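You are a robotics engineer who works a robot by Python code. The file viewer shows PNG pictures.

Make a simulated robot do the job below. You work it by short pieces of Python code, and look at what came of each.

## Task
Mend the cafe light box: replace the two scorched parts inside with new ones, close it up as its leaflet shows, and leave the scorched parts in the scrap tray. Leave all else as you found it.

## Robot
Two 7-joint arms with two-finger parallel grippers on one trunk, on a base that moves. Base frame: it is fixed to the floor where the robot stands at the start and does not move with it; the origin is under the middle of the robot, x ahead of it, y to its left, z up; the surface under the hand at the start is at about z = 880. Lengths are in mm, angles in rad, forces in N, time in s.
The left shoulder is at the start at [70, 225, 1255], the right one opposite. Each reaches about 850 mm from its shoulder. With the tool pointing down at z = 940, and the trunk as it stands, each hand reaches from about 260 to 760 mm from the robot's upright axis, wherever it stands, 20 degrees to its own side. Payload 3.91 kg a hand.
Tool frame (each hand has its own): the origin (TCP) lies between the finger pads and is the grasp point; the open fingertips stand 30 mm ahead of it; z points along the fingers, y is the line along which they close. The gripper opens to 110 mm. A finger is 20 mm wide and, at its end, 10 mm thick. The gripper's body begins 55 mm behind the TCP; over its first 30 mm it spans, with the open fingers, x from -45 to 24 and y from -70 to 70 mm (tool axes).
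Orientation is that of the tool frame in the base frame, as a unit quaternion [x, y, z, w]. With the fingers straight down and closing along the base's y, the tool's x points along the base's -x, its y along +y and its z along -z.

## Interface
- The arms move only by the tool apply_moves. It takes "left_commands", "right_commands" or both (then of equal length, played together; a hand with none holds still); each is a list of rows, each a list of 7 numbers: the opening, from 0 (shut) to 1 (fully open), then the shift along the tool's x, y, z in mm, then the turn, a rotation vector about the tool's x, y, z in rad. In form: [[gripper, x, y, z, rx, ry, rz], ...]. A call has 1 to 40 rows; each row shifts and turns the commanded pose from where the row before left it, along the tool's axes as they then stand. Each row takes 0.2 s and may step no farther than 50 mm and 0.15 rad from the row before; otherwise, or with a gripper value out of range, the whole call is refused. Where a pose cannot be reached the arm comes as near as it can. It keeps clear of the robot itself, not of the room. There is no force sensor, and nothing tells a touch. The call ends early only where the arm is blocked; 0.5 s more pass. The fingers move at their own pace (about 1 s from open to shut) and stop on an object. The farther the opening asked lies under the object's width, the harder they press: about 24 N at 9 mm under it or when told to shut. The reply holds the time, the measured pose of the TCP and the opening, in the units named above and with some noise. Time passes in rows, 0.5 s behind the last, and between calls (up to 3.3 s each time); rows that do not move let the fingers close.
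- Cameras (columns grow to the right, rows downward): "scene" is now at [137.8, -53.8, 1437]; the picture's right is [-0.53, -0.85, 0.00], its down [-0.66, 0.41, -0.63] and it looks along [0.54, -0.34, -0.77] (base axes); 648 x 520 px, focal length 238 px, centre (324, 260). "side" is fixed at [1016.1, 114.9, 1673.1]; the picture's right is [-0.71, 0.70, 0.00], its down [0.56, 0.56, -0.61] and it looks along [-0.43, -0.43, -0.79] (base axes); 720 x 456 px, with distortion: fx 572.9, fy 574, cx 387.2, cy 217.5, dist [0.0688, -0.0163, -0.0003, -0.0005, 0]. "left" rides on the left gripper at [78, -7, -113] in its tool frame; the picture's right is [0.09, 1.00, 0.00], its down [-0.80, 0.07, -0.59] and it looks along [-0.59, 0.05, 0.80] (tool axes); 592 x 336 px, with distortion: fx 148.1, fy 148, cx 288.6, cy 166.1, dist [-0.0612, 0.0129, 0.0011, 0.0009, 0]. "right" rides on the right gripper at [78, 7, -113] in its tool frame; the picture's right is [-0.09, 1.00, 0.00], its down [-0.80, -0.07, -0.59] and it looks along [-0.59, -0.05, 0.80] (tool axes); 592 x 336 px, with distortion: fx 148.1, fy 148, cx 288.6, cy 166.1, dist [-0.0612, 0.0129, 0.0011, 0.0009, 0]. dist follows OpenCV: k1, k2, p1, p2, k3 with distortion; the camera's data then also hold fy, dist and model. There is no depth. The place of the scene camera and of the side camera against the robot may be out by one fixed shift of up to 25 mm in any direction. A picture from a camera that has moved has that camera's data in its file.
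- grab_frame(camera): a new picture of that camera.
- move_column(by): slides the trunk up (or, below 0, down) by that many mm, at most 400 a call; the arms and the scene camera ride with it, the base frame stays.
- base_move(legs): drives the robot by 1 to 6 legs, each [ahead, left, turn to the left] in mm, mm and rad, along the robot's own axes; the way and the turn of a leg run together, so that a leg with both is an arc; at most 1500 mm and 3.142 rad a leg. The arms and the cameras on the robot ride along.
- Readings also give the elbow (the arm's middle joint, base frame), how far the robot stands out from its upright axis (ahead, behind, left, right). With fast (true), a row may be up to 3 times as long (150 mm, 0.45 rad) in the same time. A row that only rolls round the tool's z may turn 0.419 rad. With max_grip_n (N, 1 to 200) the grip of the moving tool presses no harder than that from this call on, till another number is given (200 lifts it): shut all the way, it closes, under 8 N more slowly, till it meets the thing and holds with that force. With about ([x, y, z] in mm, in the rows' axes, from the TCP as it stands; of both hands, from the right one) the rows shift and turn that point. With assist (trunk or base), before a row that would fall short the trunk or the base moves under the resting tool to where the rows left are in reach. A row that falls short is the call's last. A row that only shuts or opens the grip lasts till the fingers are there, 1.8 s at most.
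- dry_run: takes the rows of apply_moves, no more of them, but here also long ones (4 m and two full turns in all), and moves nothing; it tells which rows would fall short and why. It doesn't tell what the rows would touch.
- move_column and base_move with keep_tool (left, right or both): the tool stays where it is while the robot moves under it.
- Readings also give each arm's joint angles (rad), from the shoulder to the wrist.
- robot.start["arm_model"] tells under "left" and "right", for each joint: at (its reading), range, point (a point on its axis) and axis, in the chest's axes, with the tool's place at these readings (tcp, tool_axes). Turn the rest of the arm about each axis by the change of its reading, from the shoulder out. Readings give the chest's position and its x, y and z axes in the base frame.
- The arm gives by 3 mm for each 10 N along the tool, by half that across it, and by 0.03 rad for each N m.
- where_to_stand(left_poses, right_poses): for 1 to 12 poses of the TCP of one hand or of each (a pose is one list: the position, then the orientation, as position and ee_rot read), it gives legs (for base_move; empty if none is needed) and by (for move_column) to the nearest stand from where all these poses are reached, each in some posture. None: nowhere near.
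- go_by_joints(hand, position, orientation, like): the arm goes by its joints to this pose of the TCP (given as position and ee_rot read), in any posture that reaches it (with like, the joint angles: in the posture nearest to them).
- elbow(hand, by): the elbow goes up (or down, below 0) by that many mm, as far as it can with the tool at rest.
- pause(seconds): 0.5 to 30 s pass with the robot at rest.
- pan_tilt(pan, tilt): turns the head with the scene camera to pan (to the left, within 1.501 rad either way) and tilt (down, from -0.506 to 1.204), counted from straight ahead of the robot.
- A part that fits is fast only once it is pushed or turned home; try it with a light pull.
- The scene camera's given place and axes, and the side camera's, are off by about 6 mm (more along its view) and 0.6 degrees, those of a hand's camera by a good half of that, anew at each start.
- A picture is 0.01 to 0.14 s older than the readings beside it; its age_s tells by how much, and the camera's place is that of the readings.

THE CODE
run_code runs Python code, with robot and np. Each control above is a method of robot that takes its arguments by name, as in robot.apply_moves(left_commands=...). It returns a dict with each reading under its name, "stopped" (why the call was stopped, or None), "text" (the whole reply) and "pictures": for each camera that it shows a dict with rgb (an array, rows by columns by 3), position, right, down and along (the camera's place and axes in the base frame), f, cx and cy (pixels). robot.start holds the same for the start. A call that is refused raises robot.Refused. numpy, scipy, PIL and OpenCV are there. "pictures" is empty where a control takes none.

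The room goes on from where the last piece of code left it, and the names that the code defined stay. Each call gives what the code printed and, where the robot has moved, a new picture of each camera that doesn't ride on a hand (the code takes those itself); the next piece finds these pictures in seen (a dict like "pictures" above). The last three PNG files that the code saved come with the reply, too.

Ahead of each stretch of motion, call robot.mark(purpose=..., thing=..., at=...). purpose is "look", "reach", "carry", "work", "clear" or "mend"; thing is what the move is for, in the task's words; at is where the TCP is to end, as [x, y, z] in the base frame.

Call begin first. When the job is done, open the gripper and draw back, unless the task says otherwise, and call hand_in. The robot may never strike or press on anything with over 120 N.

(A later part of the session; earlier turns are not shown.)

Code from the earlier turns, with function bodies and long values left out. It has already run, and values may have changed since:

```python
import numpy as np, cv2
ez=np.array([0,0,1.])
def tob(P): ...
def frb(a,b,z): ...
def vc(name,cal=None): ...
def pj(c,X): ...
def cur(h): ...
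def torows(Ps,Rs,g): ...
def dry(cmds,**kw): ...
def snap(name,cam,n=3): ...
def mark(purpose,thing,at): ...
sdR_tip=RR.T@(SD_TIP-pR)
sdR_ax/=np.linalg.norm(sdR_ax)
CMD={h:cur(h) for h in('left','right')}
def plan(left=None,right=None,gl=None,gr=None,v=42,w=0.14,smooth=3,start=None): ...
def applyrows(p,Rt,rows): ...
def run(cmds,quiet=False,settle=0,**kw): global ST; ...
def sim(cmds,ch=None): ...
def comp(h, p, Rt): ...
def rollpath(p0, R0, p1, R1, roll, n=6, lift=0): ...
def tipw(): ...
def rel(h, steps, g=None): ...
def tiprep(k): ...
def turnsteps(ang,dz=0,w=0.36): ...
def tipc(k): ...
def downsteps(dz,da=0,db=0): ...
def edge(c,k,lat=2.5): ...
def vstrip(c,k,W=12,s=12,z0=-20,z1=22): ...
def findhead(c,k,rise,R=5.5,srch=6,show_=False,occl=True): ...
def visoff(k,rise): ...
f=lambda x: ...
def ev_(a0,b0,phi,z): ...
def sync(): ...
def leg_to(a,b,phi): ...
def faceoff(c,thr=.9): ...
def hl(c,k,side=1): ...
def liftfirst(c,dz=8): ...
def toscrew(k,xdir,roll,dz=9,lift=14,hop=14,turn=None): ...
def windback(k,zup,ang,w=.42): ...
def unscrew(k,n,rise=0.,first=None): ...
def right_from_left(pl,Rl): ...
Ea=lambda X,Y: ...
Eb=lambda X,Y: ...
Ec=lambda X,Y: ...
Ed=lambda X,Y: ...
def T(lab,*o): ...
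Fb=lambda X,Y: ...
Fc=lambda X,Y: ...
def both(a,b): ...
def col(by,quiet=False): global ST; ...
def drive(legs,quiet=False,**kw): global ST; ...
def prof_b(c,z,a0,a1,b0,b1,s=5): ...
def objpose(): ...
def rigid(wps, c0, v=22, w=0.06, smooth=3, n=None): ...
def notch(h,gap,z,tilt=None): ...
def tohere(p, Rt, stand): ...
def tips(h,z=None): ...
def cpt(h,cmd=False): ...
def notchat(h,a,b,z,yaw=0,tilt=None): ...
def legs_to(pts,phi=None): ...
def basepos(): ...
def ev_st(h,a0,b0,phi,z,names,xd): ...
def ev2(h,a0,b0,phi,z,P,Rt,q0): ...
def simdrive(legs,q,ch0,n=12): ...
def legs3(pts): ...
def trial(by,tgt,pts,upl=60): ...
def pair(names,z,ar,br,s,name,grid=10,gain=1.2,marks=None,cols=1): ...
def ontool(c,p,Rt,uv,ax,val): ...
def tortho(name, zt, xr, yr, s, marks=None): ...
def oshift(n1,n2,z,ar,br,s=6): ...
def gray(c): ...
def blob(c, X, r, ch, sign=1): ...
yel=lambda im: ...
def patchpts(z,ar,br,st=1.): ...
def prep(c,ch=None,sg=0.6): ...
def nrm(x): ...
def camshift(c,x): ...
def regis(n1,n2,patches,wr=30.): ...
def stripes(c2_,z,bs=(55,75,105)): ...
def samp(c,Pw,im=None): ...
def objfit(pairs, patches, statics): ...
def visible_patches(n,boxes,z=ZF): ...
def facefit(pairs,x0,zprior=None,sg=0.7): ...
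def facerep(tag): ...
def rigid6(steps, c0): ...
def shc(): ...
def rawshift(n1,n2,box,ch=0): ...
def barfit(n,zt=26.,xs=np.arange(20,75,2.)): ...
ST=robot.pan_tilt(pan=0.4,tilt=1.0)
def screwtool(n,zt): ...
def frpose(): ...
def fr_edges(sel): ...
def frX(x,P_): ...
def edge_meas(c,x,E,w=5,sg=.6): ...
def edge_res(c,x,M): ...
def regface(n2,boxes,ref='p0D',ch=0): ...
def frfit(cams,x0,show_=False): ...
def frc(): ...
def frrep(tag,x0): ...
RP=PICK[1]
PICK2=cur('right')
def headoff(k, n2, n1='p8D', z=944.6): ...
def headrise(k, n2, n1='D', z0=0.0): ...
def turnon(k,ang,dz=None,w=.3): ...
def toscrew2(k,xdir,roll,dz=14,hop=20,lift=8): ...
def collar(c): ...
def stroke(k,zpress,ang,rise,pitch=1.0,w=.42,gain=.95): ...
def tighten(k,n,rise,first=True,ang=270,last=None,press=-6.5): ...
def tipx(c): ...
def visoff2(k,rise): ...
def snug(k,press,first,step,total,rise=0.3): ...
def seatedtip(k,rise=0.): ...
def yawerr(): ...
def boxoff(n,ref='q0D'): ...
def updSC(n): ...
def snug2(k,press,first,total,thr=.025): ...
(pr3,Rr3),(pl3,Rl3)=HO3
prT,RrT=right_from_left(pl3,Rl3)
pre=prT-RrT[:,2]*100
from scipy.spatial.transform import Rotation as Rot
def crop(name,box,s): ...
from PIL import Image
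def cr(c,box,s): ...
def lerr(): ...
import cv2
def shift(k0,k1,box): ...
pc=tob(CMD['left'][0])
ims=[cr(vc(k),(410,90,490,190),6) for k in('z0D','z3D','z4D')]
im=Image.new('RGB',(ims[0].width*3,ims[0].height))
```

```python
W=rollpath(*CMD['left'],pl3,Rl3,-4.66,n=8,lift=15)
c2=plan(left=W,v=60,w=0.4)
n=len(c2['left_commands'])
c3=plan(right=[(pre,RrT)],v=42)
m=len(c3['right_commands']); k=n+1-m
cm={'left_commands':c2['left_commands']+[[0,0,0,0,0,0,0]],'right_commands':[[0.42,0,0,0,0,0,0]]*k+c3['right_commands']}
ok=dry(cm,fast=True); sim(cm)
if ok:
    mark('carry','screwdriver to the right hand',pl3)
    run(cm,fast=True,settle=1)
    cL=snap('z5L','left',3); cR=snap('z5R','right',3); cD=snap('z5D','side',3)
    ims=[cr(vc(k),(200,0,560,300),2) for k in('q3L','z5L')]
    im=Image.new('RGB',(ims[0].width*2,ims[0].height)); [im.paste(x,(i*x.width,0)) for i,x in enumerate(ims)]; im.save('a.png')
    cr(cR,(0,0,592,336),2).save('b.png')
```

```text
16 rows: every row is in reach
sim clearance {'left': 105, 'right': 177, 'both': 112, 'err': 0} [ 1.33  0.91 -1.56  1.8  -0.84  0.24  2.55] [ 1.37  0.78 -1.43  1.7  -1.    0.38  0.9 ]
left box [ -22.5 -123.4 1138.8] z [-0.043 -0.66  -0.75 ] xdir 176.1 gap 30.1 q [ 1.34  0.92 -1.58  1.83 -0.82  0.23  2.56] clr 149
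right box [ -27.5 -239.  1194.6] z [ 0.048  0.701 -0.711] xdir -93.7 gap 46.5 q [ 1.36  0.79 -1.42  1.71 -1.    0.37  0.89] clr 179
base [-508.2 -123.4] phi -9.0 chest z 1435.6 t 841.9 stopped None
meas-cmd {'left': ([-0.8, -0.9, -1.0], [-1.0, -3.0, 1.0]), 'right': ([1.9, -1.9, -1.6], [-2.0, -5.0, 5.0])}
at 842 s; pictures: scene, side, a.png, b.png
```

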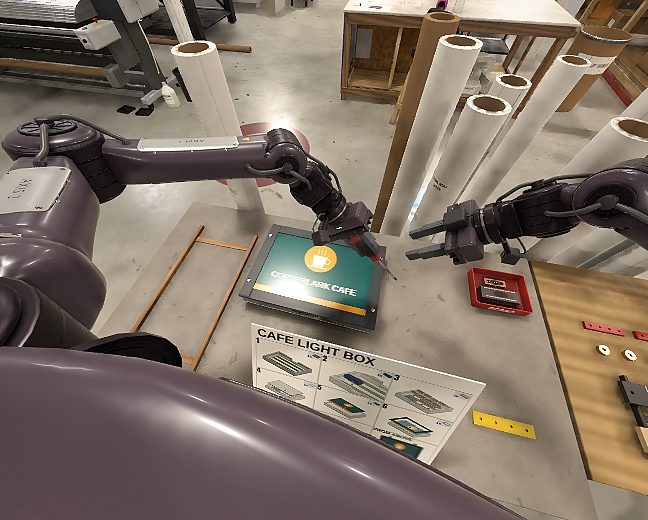

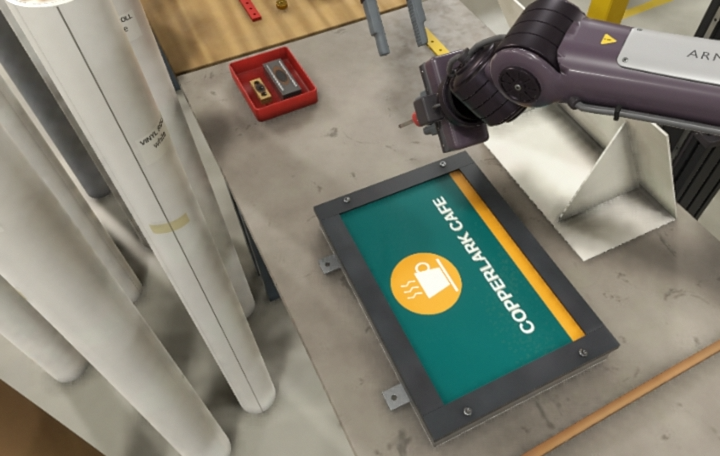

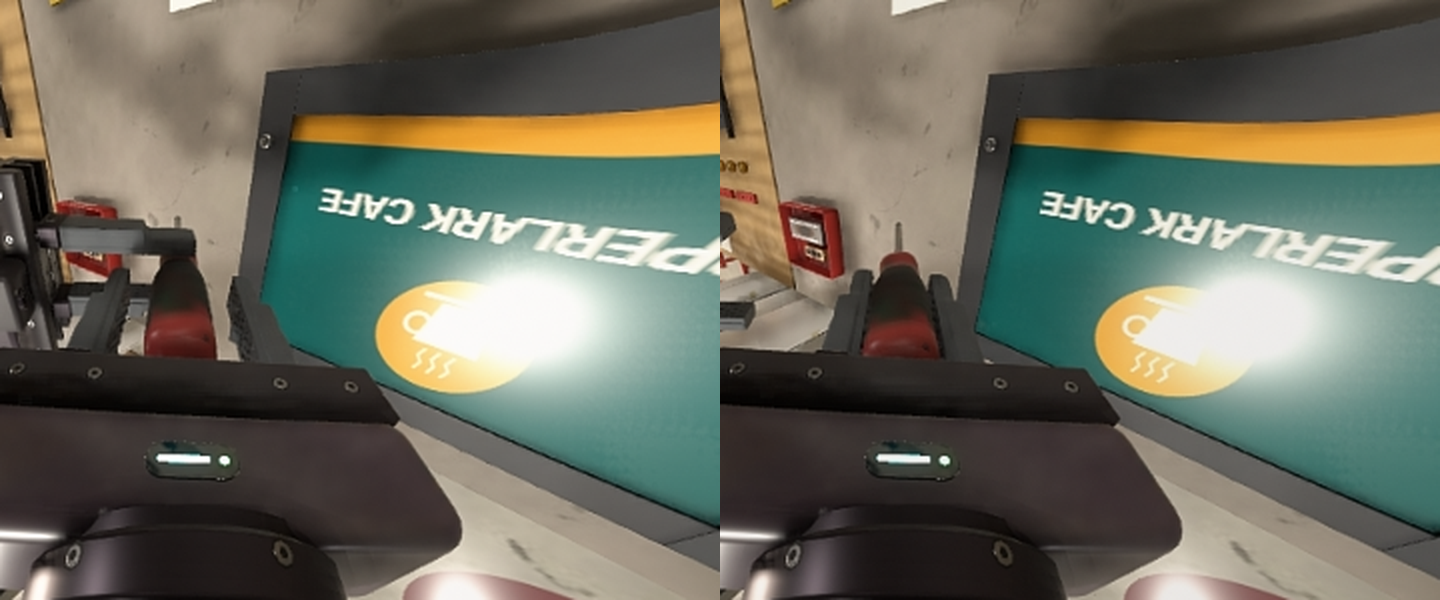

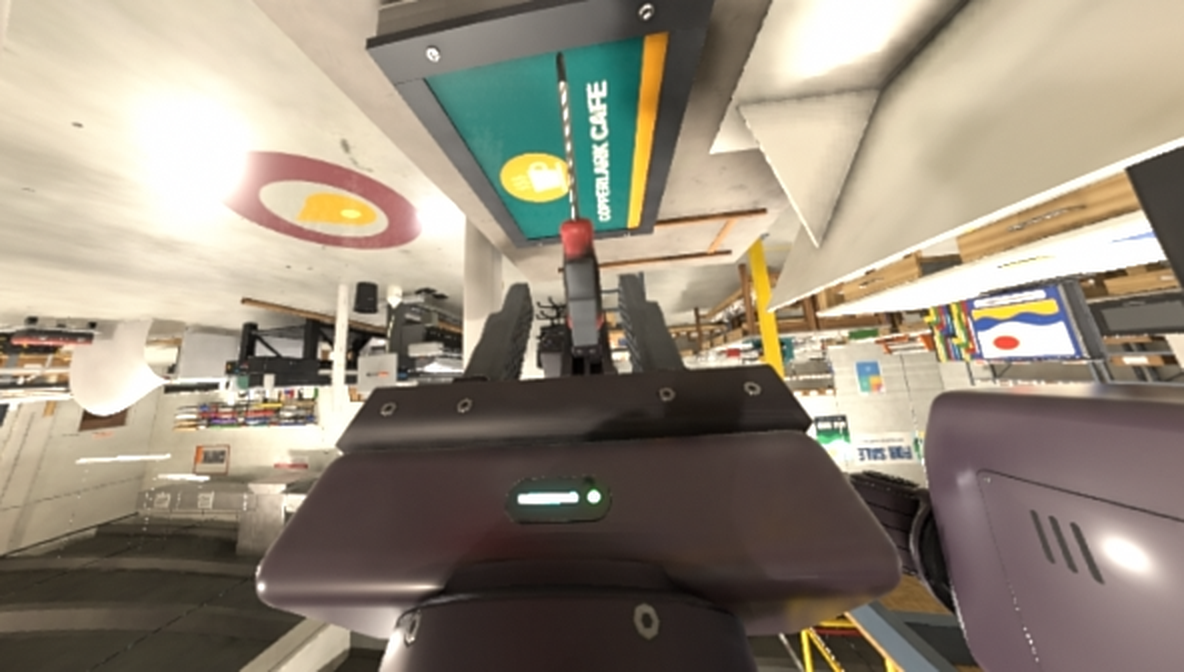

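```python
cR=vc('z5R'); cL=vc('z5L')
pm,Rm=cur('left')
prT,RrT=right_from_left(pm,Rm)
for sh in (0,3,6):
    p=prT-Rm[:,2]*sh
    tip=p+RrT@sdR_tip; ax=RrT@sdR_ax
    print(sh,[np.round(pj(cR,tip+ax*s),1) for s in (0,100)],[np.round(pj(cL,tip+ax*s),1) for s in (0,100)])
for k in ('q1R','q2R'):
    v=vc(k); print(k,v['position'])
A=cr(cR,(240,10,340,190),6); B=cr(vc('q2R'),(220,0,340,190),6); C=cr(vc('q1R'),(220,0,340,190),6)
im=Image.new('RGB',(A.width+B.width*2,B.height)); im.paste(A,(0,0)); im.paste(B,(A.width,0)); im.paste(C,(A.width+B.width,0)); im.save('a.png')
```

```text
0 [array([281.5,  23.8]), array([288.1, 106.8])] [array([288.8, 109.6]), array([289. , 131.8])]
3 [array([281.8,  26.9]), array([288.2, 108.8])] [array([288.8, 110.1]), array([289. , 132.8])]
6 [array([282. ,  29.9]), array([288.4, 110.8])] [array([288.8, 110.6]), array([289. , 133.7])]
q1R [ 458.05  -521.806 1027.576]
q2R [ 483.315 -431.243 1143.829]
at 842 s; pictures: none, as the robot has not moved
```

View a.png

```text
The path a.png is not an absolute path, it should start with `/`. Maybe you meant /a.png?
```

```python
im2=im.resize((im.width*2//3,im.height*2//3)); im2.save('d.png')
```

```text
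at 842 s; pictures: d.png
```

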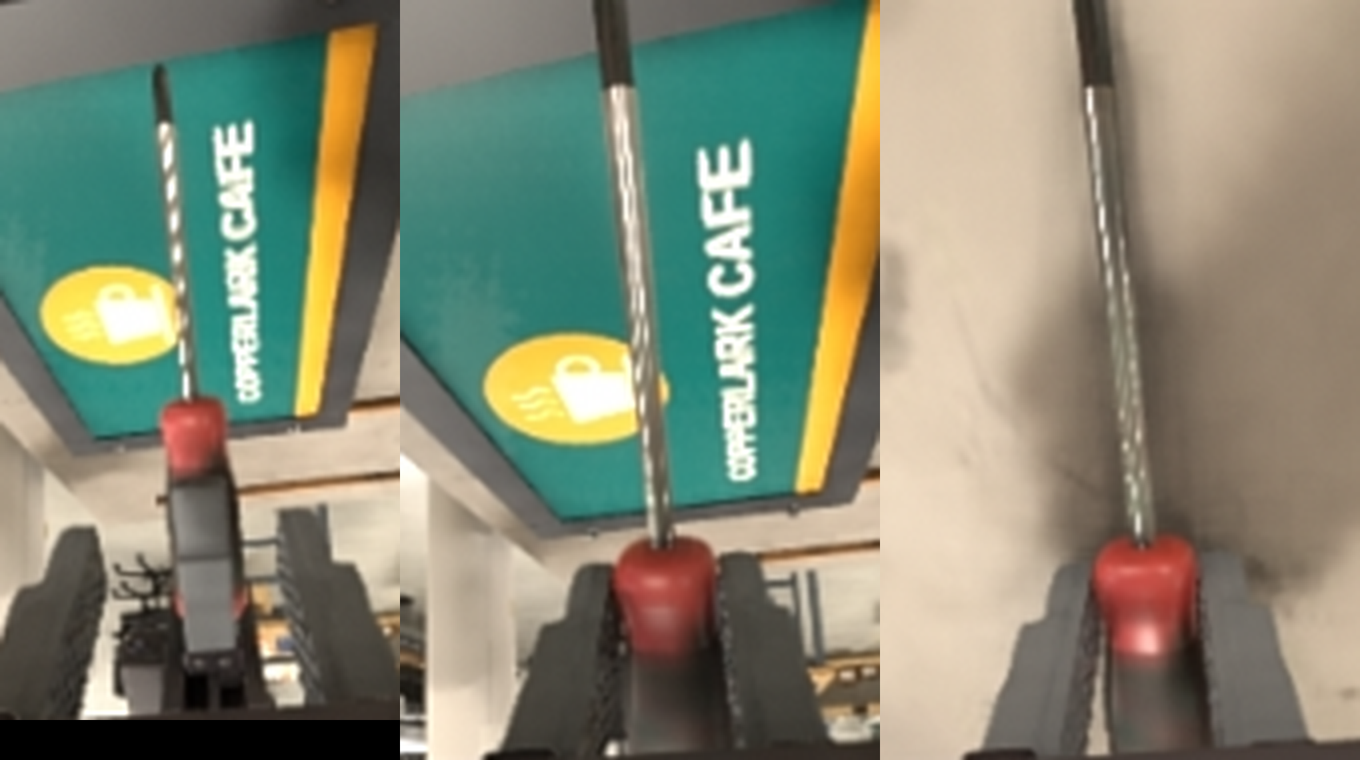

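```python
prT,RrT=right_from_left(pm,Rm); prT=prT-Rm[:,2]*2.5
pcm,Rcm=comp('right',prT,RrT)
c4=plan(right=[(pcm-Rcm[:,2]*15,Rcm),(pcm,Rcm)],v=30)
if dry(c4):
    sim(c4)
    mark('reach','screwdriver handle',prT)
    run(c4,settle=1)
    print('err to target',(RrT.T@(cur('right')[0]-prT)).round(1))
    cL=snap('z6L','left',3); cR=snap('z6R','right',3)
    ims=[cr(vc(k),(220,60,360,200),4) for k in('q3L','z6L')]+[cr(vc(k),(220,60,360,200),4) for k in('q2R','z6R')]
    im=Image.new('RGB',(ims[0].width*2,ims[0].height*2)); [im.paste(x,((i%2)*x.width,(i//2)*x.height)) for i,x in enumerate(ims)]; im.save('e.png')
```

```text
6 rows: every row is in reach
sim clearance {'left': 153, 'right': 156, 'both': 42, 'err': 0} [ 1.35  0.91 -1.58  1.8  -0.82  0.24  2.56] [ 1.24  0.59 -1.49  1.59 -0.87  0.24  0.89]
left box [ -22.5 -123.1 1138.9] z [-0.043 -0.66  -0.75 ] xdir 176.1 gap 30.1 q [ 1.35  0.93 -1.57  1.83 -0.83  0.23  2.57] clr 149
right box [ -24.5 -167.4 1123.2] z [ 0.051  0.701 -0.711] xdir -94.3 gap 46.5 q [ 1.23  0.6  -1.46  1.61 -0.89  0.22  0.89] clr 154
base [-508.2 -123.4] phi -9.0 chest z 1428.8 t 843.6 stopped None
meas-cmd {'left': ([-0.8, -0.5, -0.9], [-1.0, -3.0, 1.0]), 'right': ([2.6, -1.3, -2.3], [-3.0, -4.0, 2.0])}
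err to target [-0.  -0.7  1. ]
at 844 s; pictures: scene, side, e.png
```

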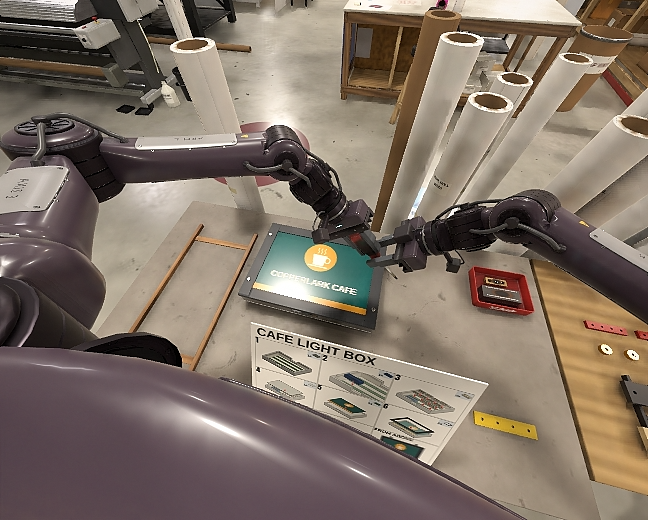

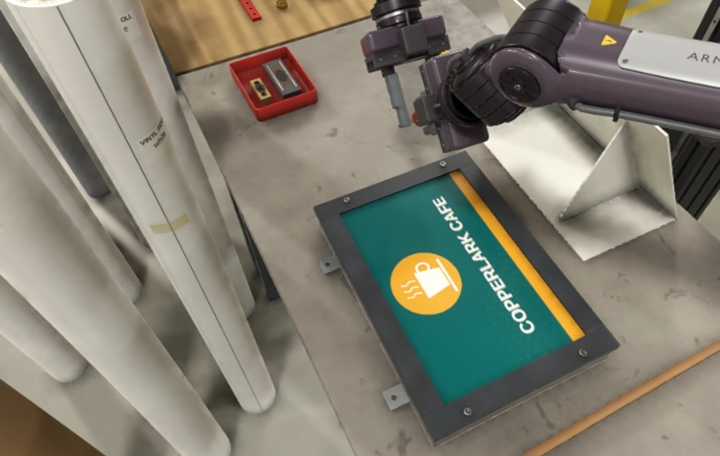

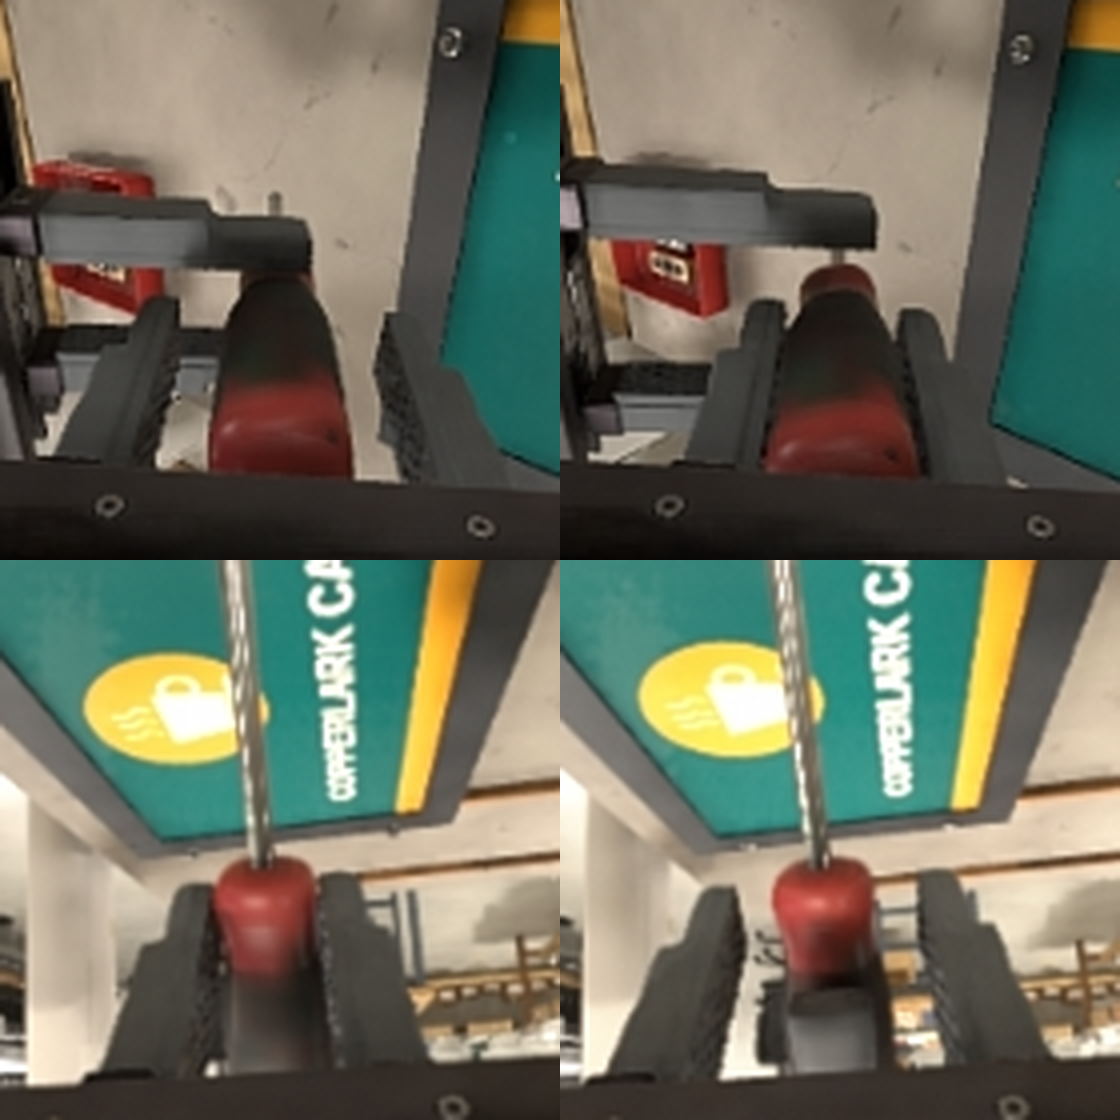

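```python
mark('reach','screwdriver handle',prT)
run({'right_commands':[[0,0,0,0,0,0,0]]},max_grip_n=200)
cL=snap('z7L','left',3); cR=snap('z7R','right',3)
ims=[cr(vc(k),(220,60,360,200),4) for k in('q3L','z7L')]+[cr(vc(k),(220,60,360,200),4) for k in('q2R','z7R')]
im=Image.new('RGB',(ims[0].width*2,ims[0].height*2)); [im.paste(x,((i%2)*x.width,(i//2)*x.height)) for i,x in enumerate(ims)]; im.save('e.png')
```

```text
left box [ -22.8 -123.1 1139. ] z [-0.046 -0.66  -0.75 ] xdir 175.9 gap 29.9 q [ 1.35  0.92 -1.57  1.83 -0.83  0.23  2.57] clr 149
right box [ -24.3 -167.4 1123.7] z [ 0.052  0.699 -0.713] xdir -94.2 gap 27.2 q [ 1.23  0.6  -1.46  1.61 -0.89  0.22  0.89] clr 154
base [-508.2 -123.4] phi -9.0 chest z 1428.8 t 844.6 stopped None
meas-cmd {'left': ([-1.1, -0.5, -0.8], [-2.0, -2.0, -2.0]), 'right': ([2.8, -1.3, -1.8], [-6.0, -4.0, 2.0])}
at 845 s; pictures: scene, side, e.png
```

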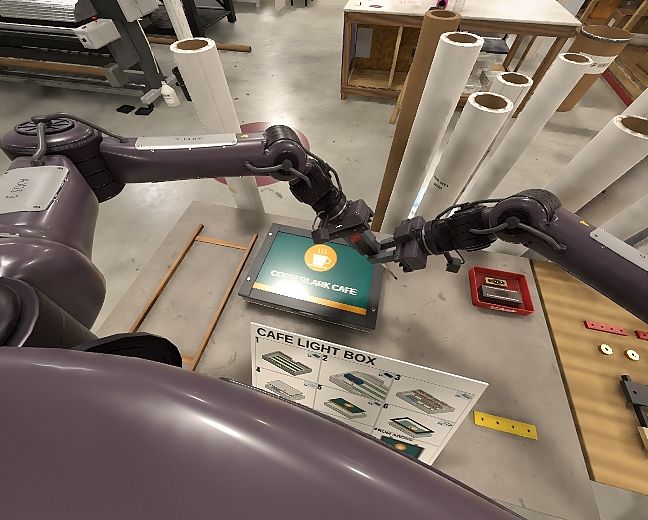

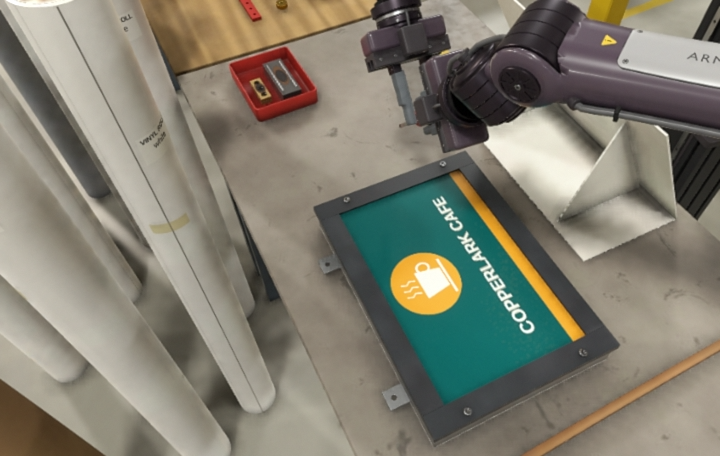

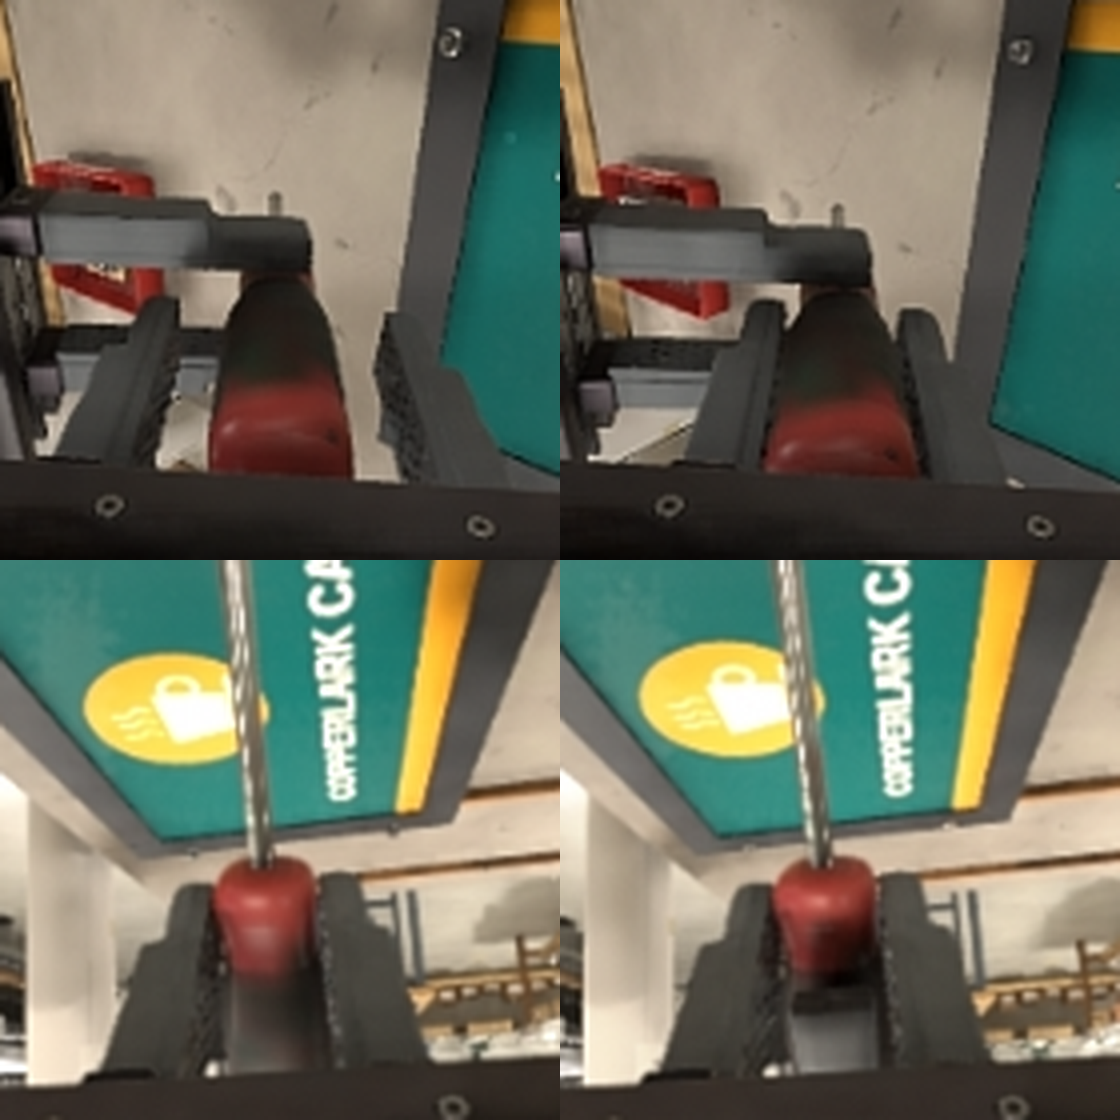

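```python
pl,Rl=CMD['left']
pback=pl-Rl[:,2]*130
mark('clear','screwdriver (left hand lets go)',pback)
run({'left_commands':[[0.5,0,0,0,0,0,0]]},quiet=True)
print(ST['left_finger_gap'],ST['right_finger_gap'])
cR=snap('z8R','right',2)
c5=plan(left=[(pback,Rl)],v=42)
if ST['left_finger_gap']>48 and 24<ST['right_finger_gap']<29 and dry(c5):
    sim(c5); run(c5)
    cR=snap('z9R','right',3)
    ims=[cr(vc(k),(220,0,360,200),3) for k in('q2R','z8R','z9R')]
    im=Image.new('RGB',(ims[0].width*3,ims[0].height)); [im.paste(x,(i*x.width,0)) for i,x in enumerate(ims)]; im.save('f.png')
pP,RPp=PICK2
hov=pP+ez*40
c6=plan(right=[(frb(-22,-290,1040),Rot.from_rotvec(Rot.from_matrix(RP@CMD['right'][1].T).as_rotvec()*0.75).as_matrix()@CMD['right'][1]),(hov,RP)],v=42)
dry(c6); sim(c6)
```

```text
54.7 27.2
6 rows: every row is in reach
sim clearance {'left': 157, 'right': 156, 'both': 51, 'err': 0} [ 1.54  1.15 -1.48  1.89 -1.06  0.47  2.54] [ 1.23  0.59 -1.46  1.6  -0.89  0.23  0.89]
left box [ -15.6  -37.1 1234.6] z [-0.046 -0.662 -0.748] xdir 176.1 gap 54.7 q [ 1.5   1.16 -1.44  1.91 -1.06  0.46  2.54] clr 214
right box [ -24.5 -166.9 1123.5] z [ 0.051  0.7   -0.713] xdir -94.5 gap 27.2 q [ 1.23  0.59 -1.46  1.61 -0.9   0.22  0.89] clr 154
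base [-508.2 -123.4] phi -9.0 chest z 1428.2 t 847.8 stopped None
meas-cmd {'left': ([0.1, -0.2, -2.8], [-5.0, 1.0, 1.0]), 'right': ([2.7, -0.8, -2.0], [-5.0, -1.0, 0.0])}
10 rows: every row is in reach
sim clearance {'left': 218, 'right': 145, 'both': 169, 'err': 0} [ 1.51  1.15 -1.44  1.89 -1.07  0.46  2.54] [ 1.28  0.37 -1.84  1.2  -1.13 -0.11  0.78]
at 848 s; pictures: scene, side, f.png
```

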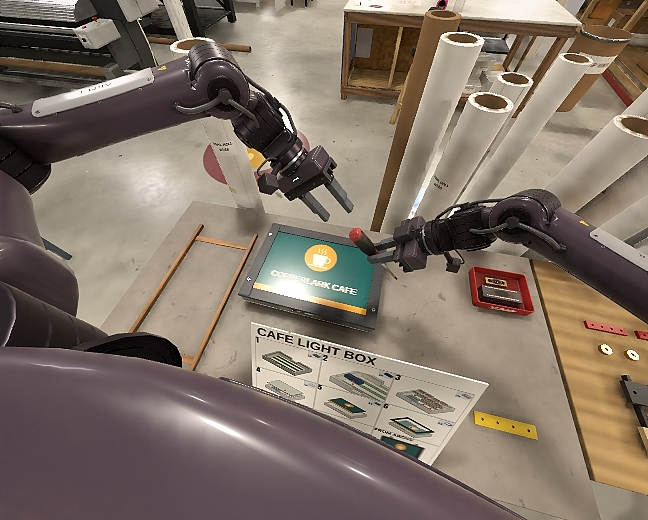

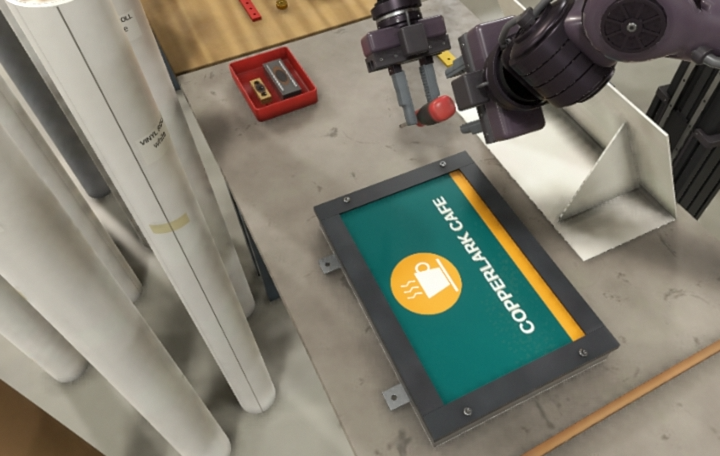

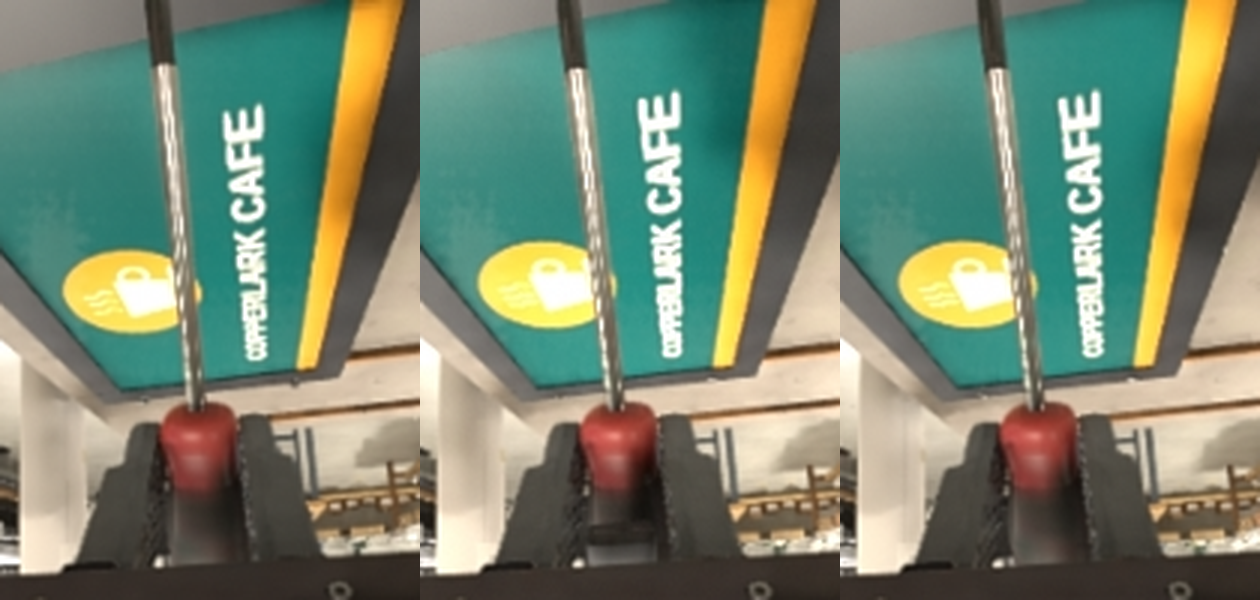

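```python
R0=CMD['right'][1]
Rmid=Rot.from_rotvec(Rot.from_matrix(RP@R0.T).as_rotvec()*0.8).as_matrix()@R0
c6=plan(right=[(frb(-22,-300,1035),Rmid),(pP+ez*50,RP),(pP+ez*14,RP)],v=42)
# check handle end and tip clearances along the way
for p,Rt in applyrows(*CMD['right'],c6['right_commands']):
    tip=p+Rt@sdR_tip; end=tip+Rt@sdR_ax*204
    print(tob(p).round(0),tob(tip).round(0),tob(end).round(0))
if dry(c6):
    mark('carry','screwdriver back to its place',pP)
    run(c6,settle=1)
    cR=snap('y0R','right',3); cD=snap('y0D','side',3)
    ims=[cr(vc(k),(220,0,360,200),3) for k in('q1R','y0R')]
    im=Image.new('RGB',(ims[0].width*2,ims[0].height)); [im.paste(x,(i*x.width,0)) for i,x in enumerate(ims)]; im.save('f.png')
```

```text
[ -27. -172. 1122.] [ -32. -235. 1020.] [ -21.  -96. 1170.]
[ -26. -185. 1113.] [ -32. -255. 1015.] [ -20. -107. 1155.]
[ -26. -207. 1098.] [ -33. -286. 1008.] [ -19. -125. 1132.]
[ -25. -234. 1079.] [ -33. -324. 1001.] [ -17. -148. 1103.]
[ -24. -258. 1061.] [ -33. -357.  995.] [ -16. -170. 1074.]
[ -23. -279. 1044.] [ -33. -386.  991.] [ -15. -191. 1046.]
[ -22. -301. 1020.] [ -33. -412.  976.] [ -14. -212. 1014.]
[ -22. -316.  985.] [ -33. -430.  950.] [ -13. -228.  972.]
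[ -22. -322.  955.] [ -33. -437.  925.] [ -13. -235.  938.]
[ -22. -322.  936.] [ -33. -438.  906.] [ -13. -235.  919.]
[ -22. -322.  928.] [ -33. -438.  898.] [ -13. -235.  911.]
11 rows: every row is in reach
left box [ -15.6  -37.2 1234.8] z [-0.046 -0.662 -0.748] xdir 176.1 gap 54.7 q [ 1.49  1.16 -1.44  1.91 -1.06  0.45  2.53] clr 214
right box [ -18.4 -322.   925.7] z [-0.002  0.001 -1.   ] xdir -95.7 gap 27.2 q [ 1.24  0.33 -1.89  1.12 -1.06 -0.1   0.76] clr 131
base [-508.2 -123.4] phi -9.0 chest z 1432.4 t 850.9 stopped None
meas-cmd {'left': ([0.1, -0.3, -2.6], [-5.0, 1.0, 1.0]), 'right': ([3.3, 0.3, -2.5], [0.0, -0.0, -0.0])}
at 851 s; pictures: scene, side, f.png
```

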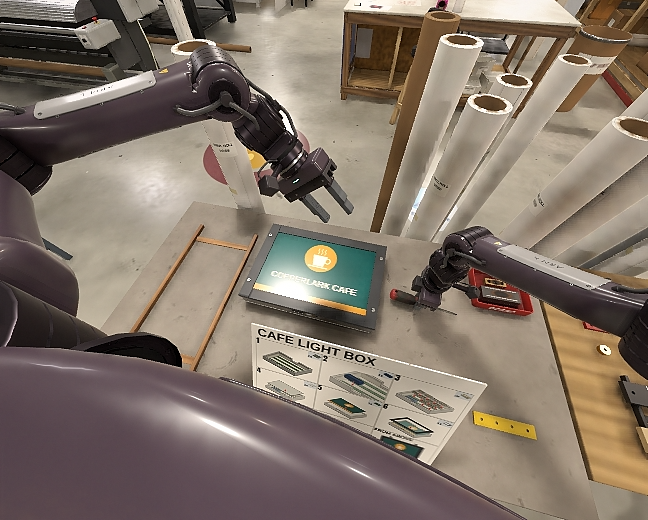

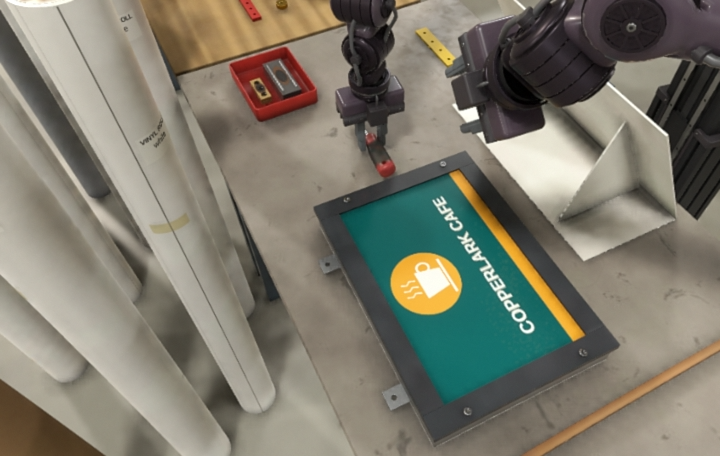

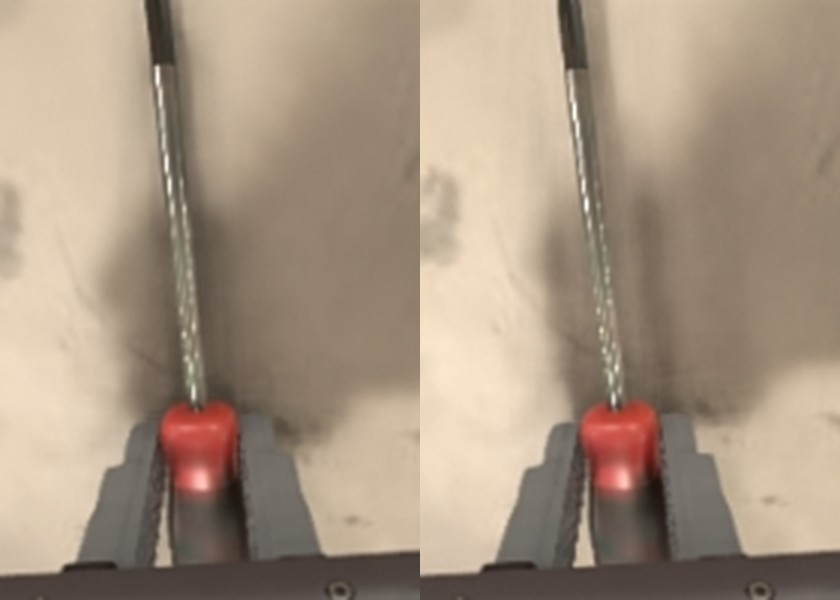

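```python
pcm,Rcm=comp('right',pP,RP)
p0,R0=CMD['right']
rows=torows([p0,p0+(pcm-p0)*0.55,p0+(pcm-p0)*0.85,pcm],[R0,Rcm,Rcm,Rcm],0)
mark('carry','screwdriver back to its place',pP)
run({'right_commands':rows},settle=1)
cR=snap('y1R','right',3); cD=snap('y1D','side',3)
ims=[cr(vc(k),(200,0,380,200),3) for k in('q1R','y1R')]
im=Image.new('RGB',(ims[0].width*2,ims[0].height)); [im.paste(x,(i*x.width,0)) for i,x in enumerate(ims)]; im.save('f.png')
ims=[cr(vc(k),(340,110,420,190),6) for k in('D','m0D','y1D')]
im=Image.new('RGB',(ims[0].width*3,ims[0].height)); [im.paste(x,(i*x.width,0)) for i,x in enumerate(ims)]; im.save('g.png')
```

```text
left box [ -15.7  -37.2 1234.9] z [-0.046 -0.662 -0.748] xdir 176.1 gap 54.7 q [ 1.51  1.16 -1.44  1.91 -1.07  0.46  2.54] clr 214
right box [ -21.8 -323.8  915.8] z [-0.002  0.001 -1.   ] xdir -95.7 gap 27.2 q [ 1.24  0.34 -1.89  1.13 -1.05 -0.11  0.76] clr 124
base [-508.2 -123.4] phi -9.0 chest z 1424.6 t 851.9 stopped None
meas-cmd {'left': ([-0.0, -0.2, -2.5], [-5.0, 1.0, 1.0]), 'right': ([3.2, -1.0, -0.9], [0.0, -0.0, -0.0])}
at 852 s; pictures: scene, side, f.png, g.png
```

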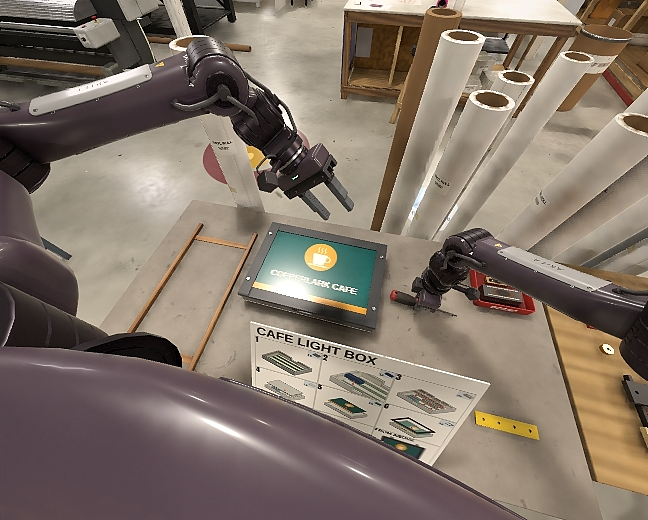

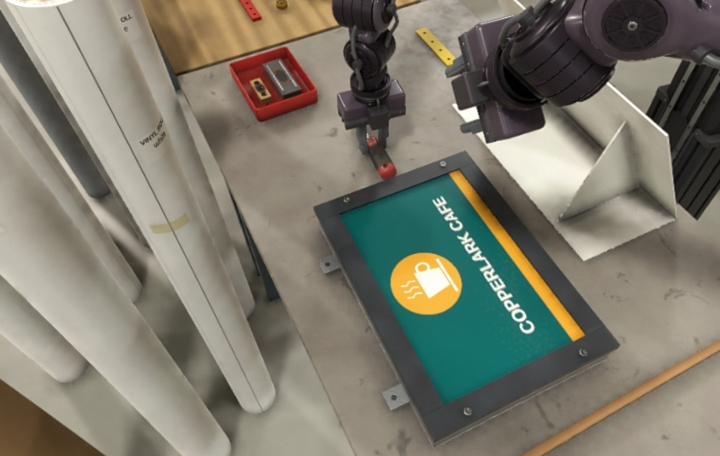

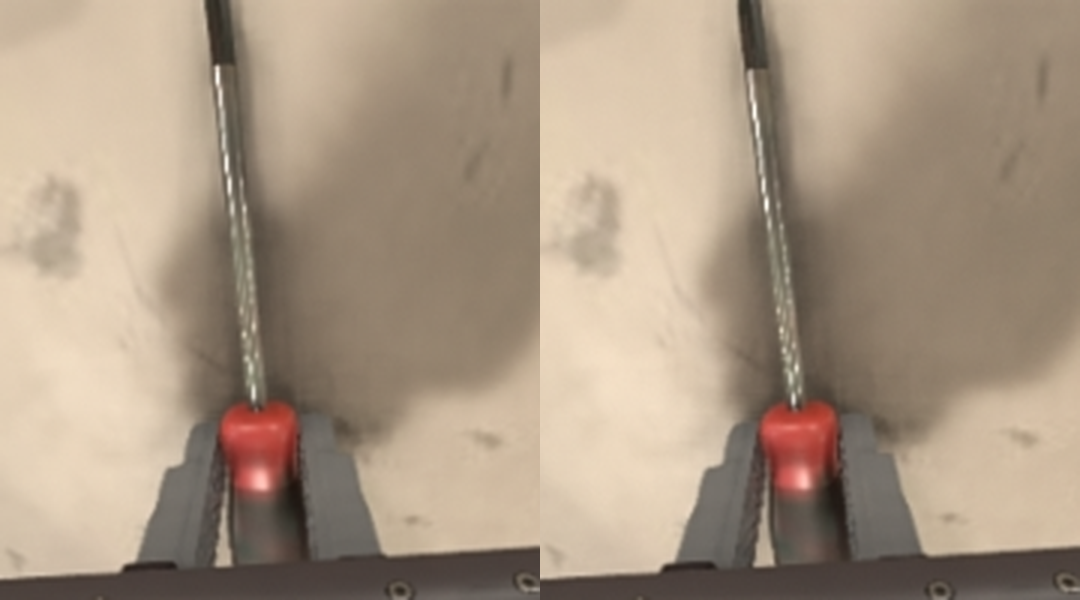

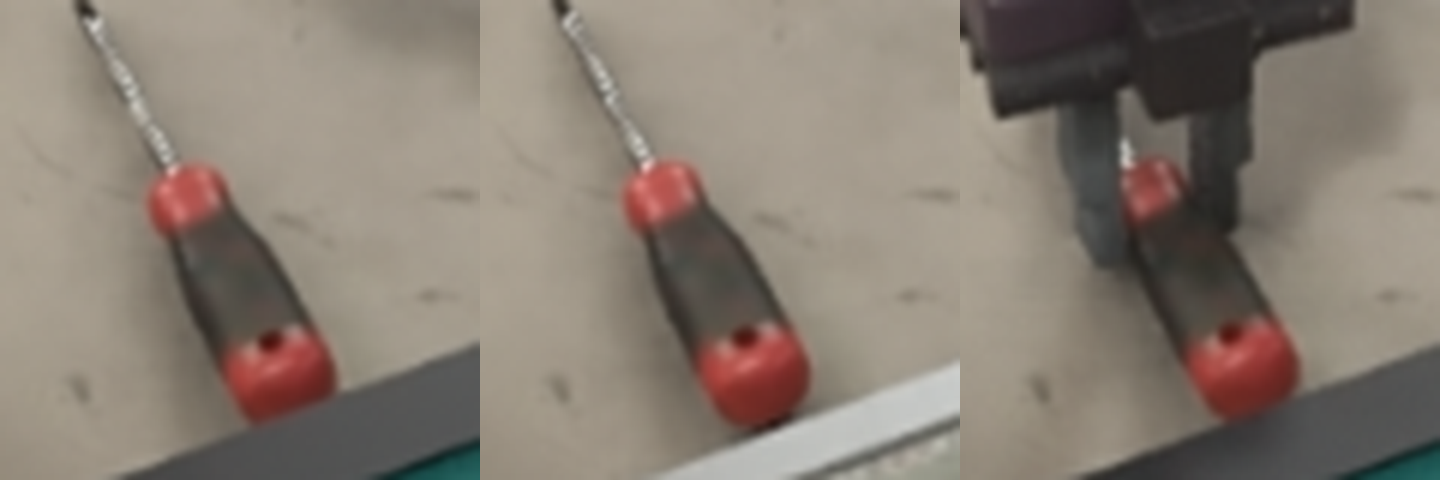

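```python
p0,R0=CMD['right']
up=frb(-30,-345,1120)
mark('clear','screwdriver (right hand lets go)',up)
run({'right_commands':[[0.45,0,0,0,0,0,0]]},quiet=True)
print(ST['right_finger_gap'])
c7=plan(right=[(p0+ez*70,R0),(up,R0)],gr=[0.45]*2+[1.0]*20 if False else 0.45,v=45)
rows=c7['right_commands']
for i,r in enumerate(rows):
    if i>=3: r[0]=1.0
cm={'right_commands':rows,'left_commands':[[0.5 if i<3 else 1.0,0,0,0,0,0,0] for i in range(len(rows))]}
if dry(cm):
    sim(cm); run(cm)
cD=snap('y2D','side',5); cS=snap('y2S','scene',5); cR=snap('y2R','right',5); cL=snap('y2L','left',5)
ims=[cr(vc(k),(200,20,700,456),2) for k in('D','y2D')]
im=Image.new('RGB',(ims[0].width*2,ims[0].height)); [im.paste(x,(i*x.width,0)) for i,x in enumerate(ims)]; im.save('g.png')
ims=[cr(vc(k),(0,0,592,336),2) for k in('y2L','y2R')]
im=Image.new('RGB',(ims[0].width,ims[0].height*2)); [im.paste(x,(0,i*x.height)) for i,x in enumerate(ims)]; im.save('h.png')
```

```text
50.0
7 rows: every row is in reach
sim clearance {'left': 218, 'right': 130, 'both': 234, 'err': 0} [ 1.52  1.14 -1.44  1.89 -1.08  0.46  2.54] [ 1.58  0.57 -1.71  1.54 -1.43  0.01  0.92]
left box [ -15.4  -38.1 1234.8] z [-0.043 -0.653 -0.756] xdir 175.9 gap 110.0 q [ 1.54  1.16 -1.47  1.91 -1.06  0.46  2.54] clr 215
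right box [ -27.5 -344.5 1118.5] z [-0.002 -0.003 -1.   ] xdir -95.7 gap 110.0 q [ 1.72  0.54 -1.92  1.59 -1.3   0.12  0.99] clr 160
base [-508.2 -123.4] phi -9.0 chest z 1426.0 t 855.2 stopped None
meas-cmd {'left': ([0.3, -1.2, -2.6], [7.0, -5.0, -2.0]), 'right': ([2.5, 0.5, -1.5], [-4.0, 1.0, 0.0])}
at 855 s; pictures: scene, side, g.png, h.png
```

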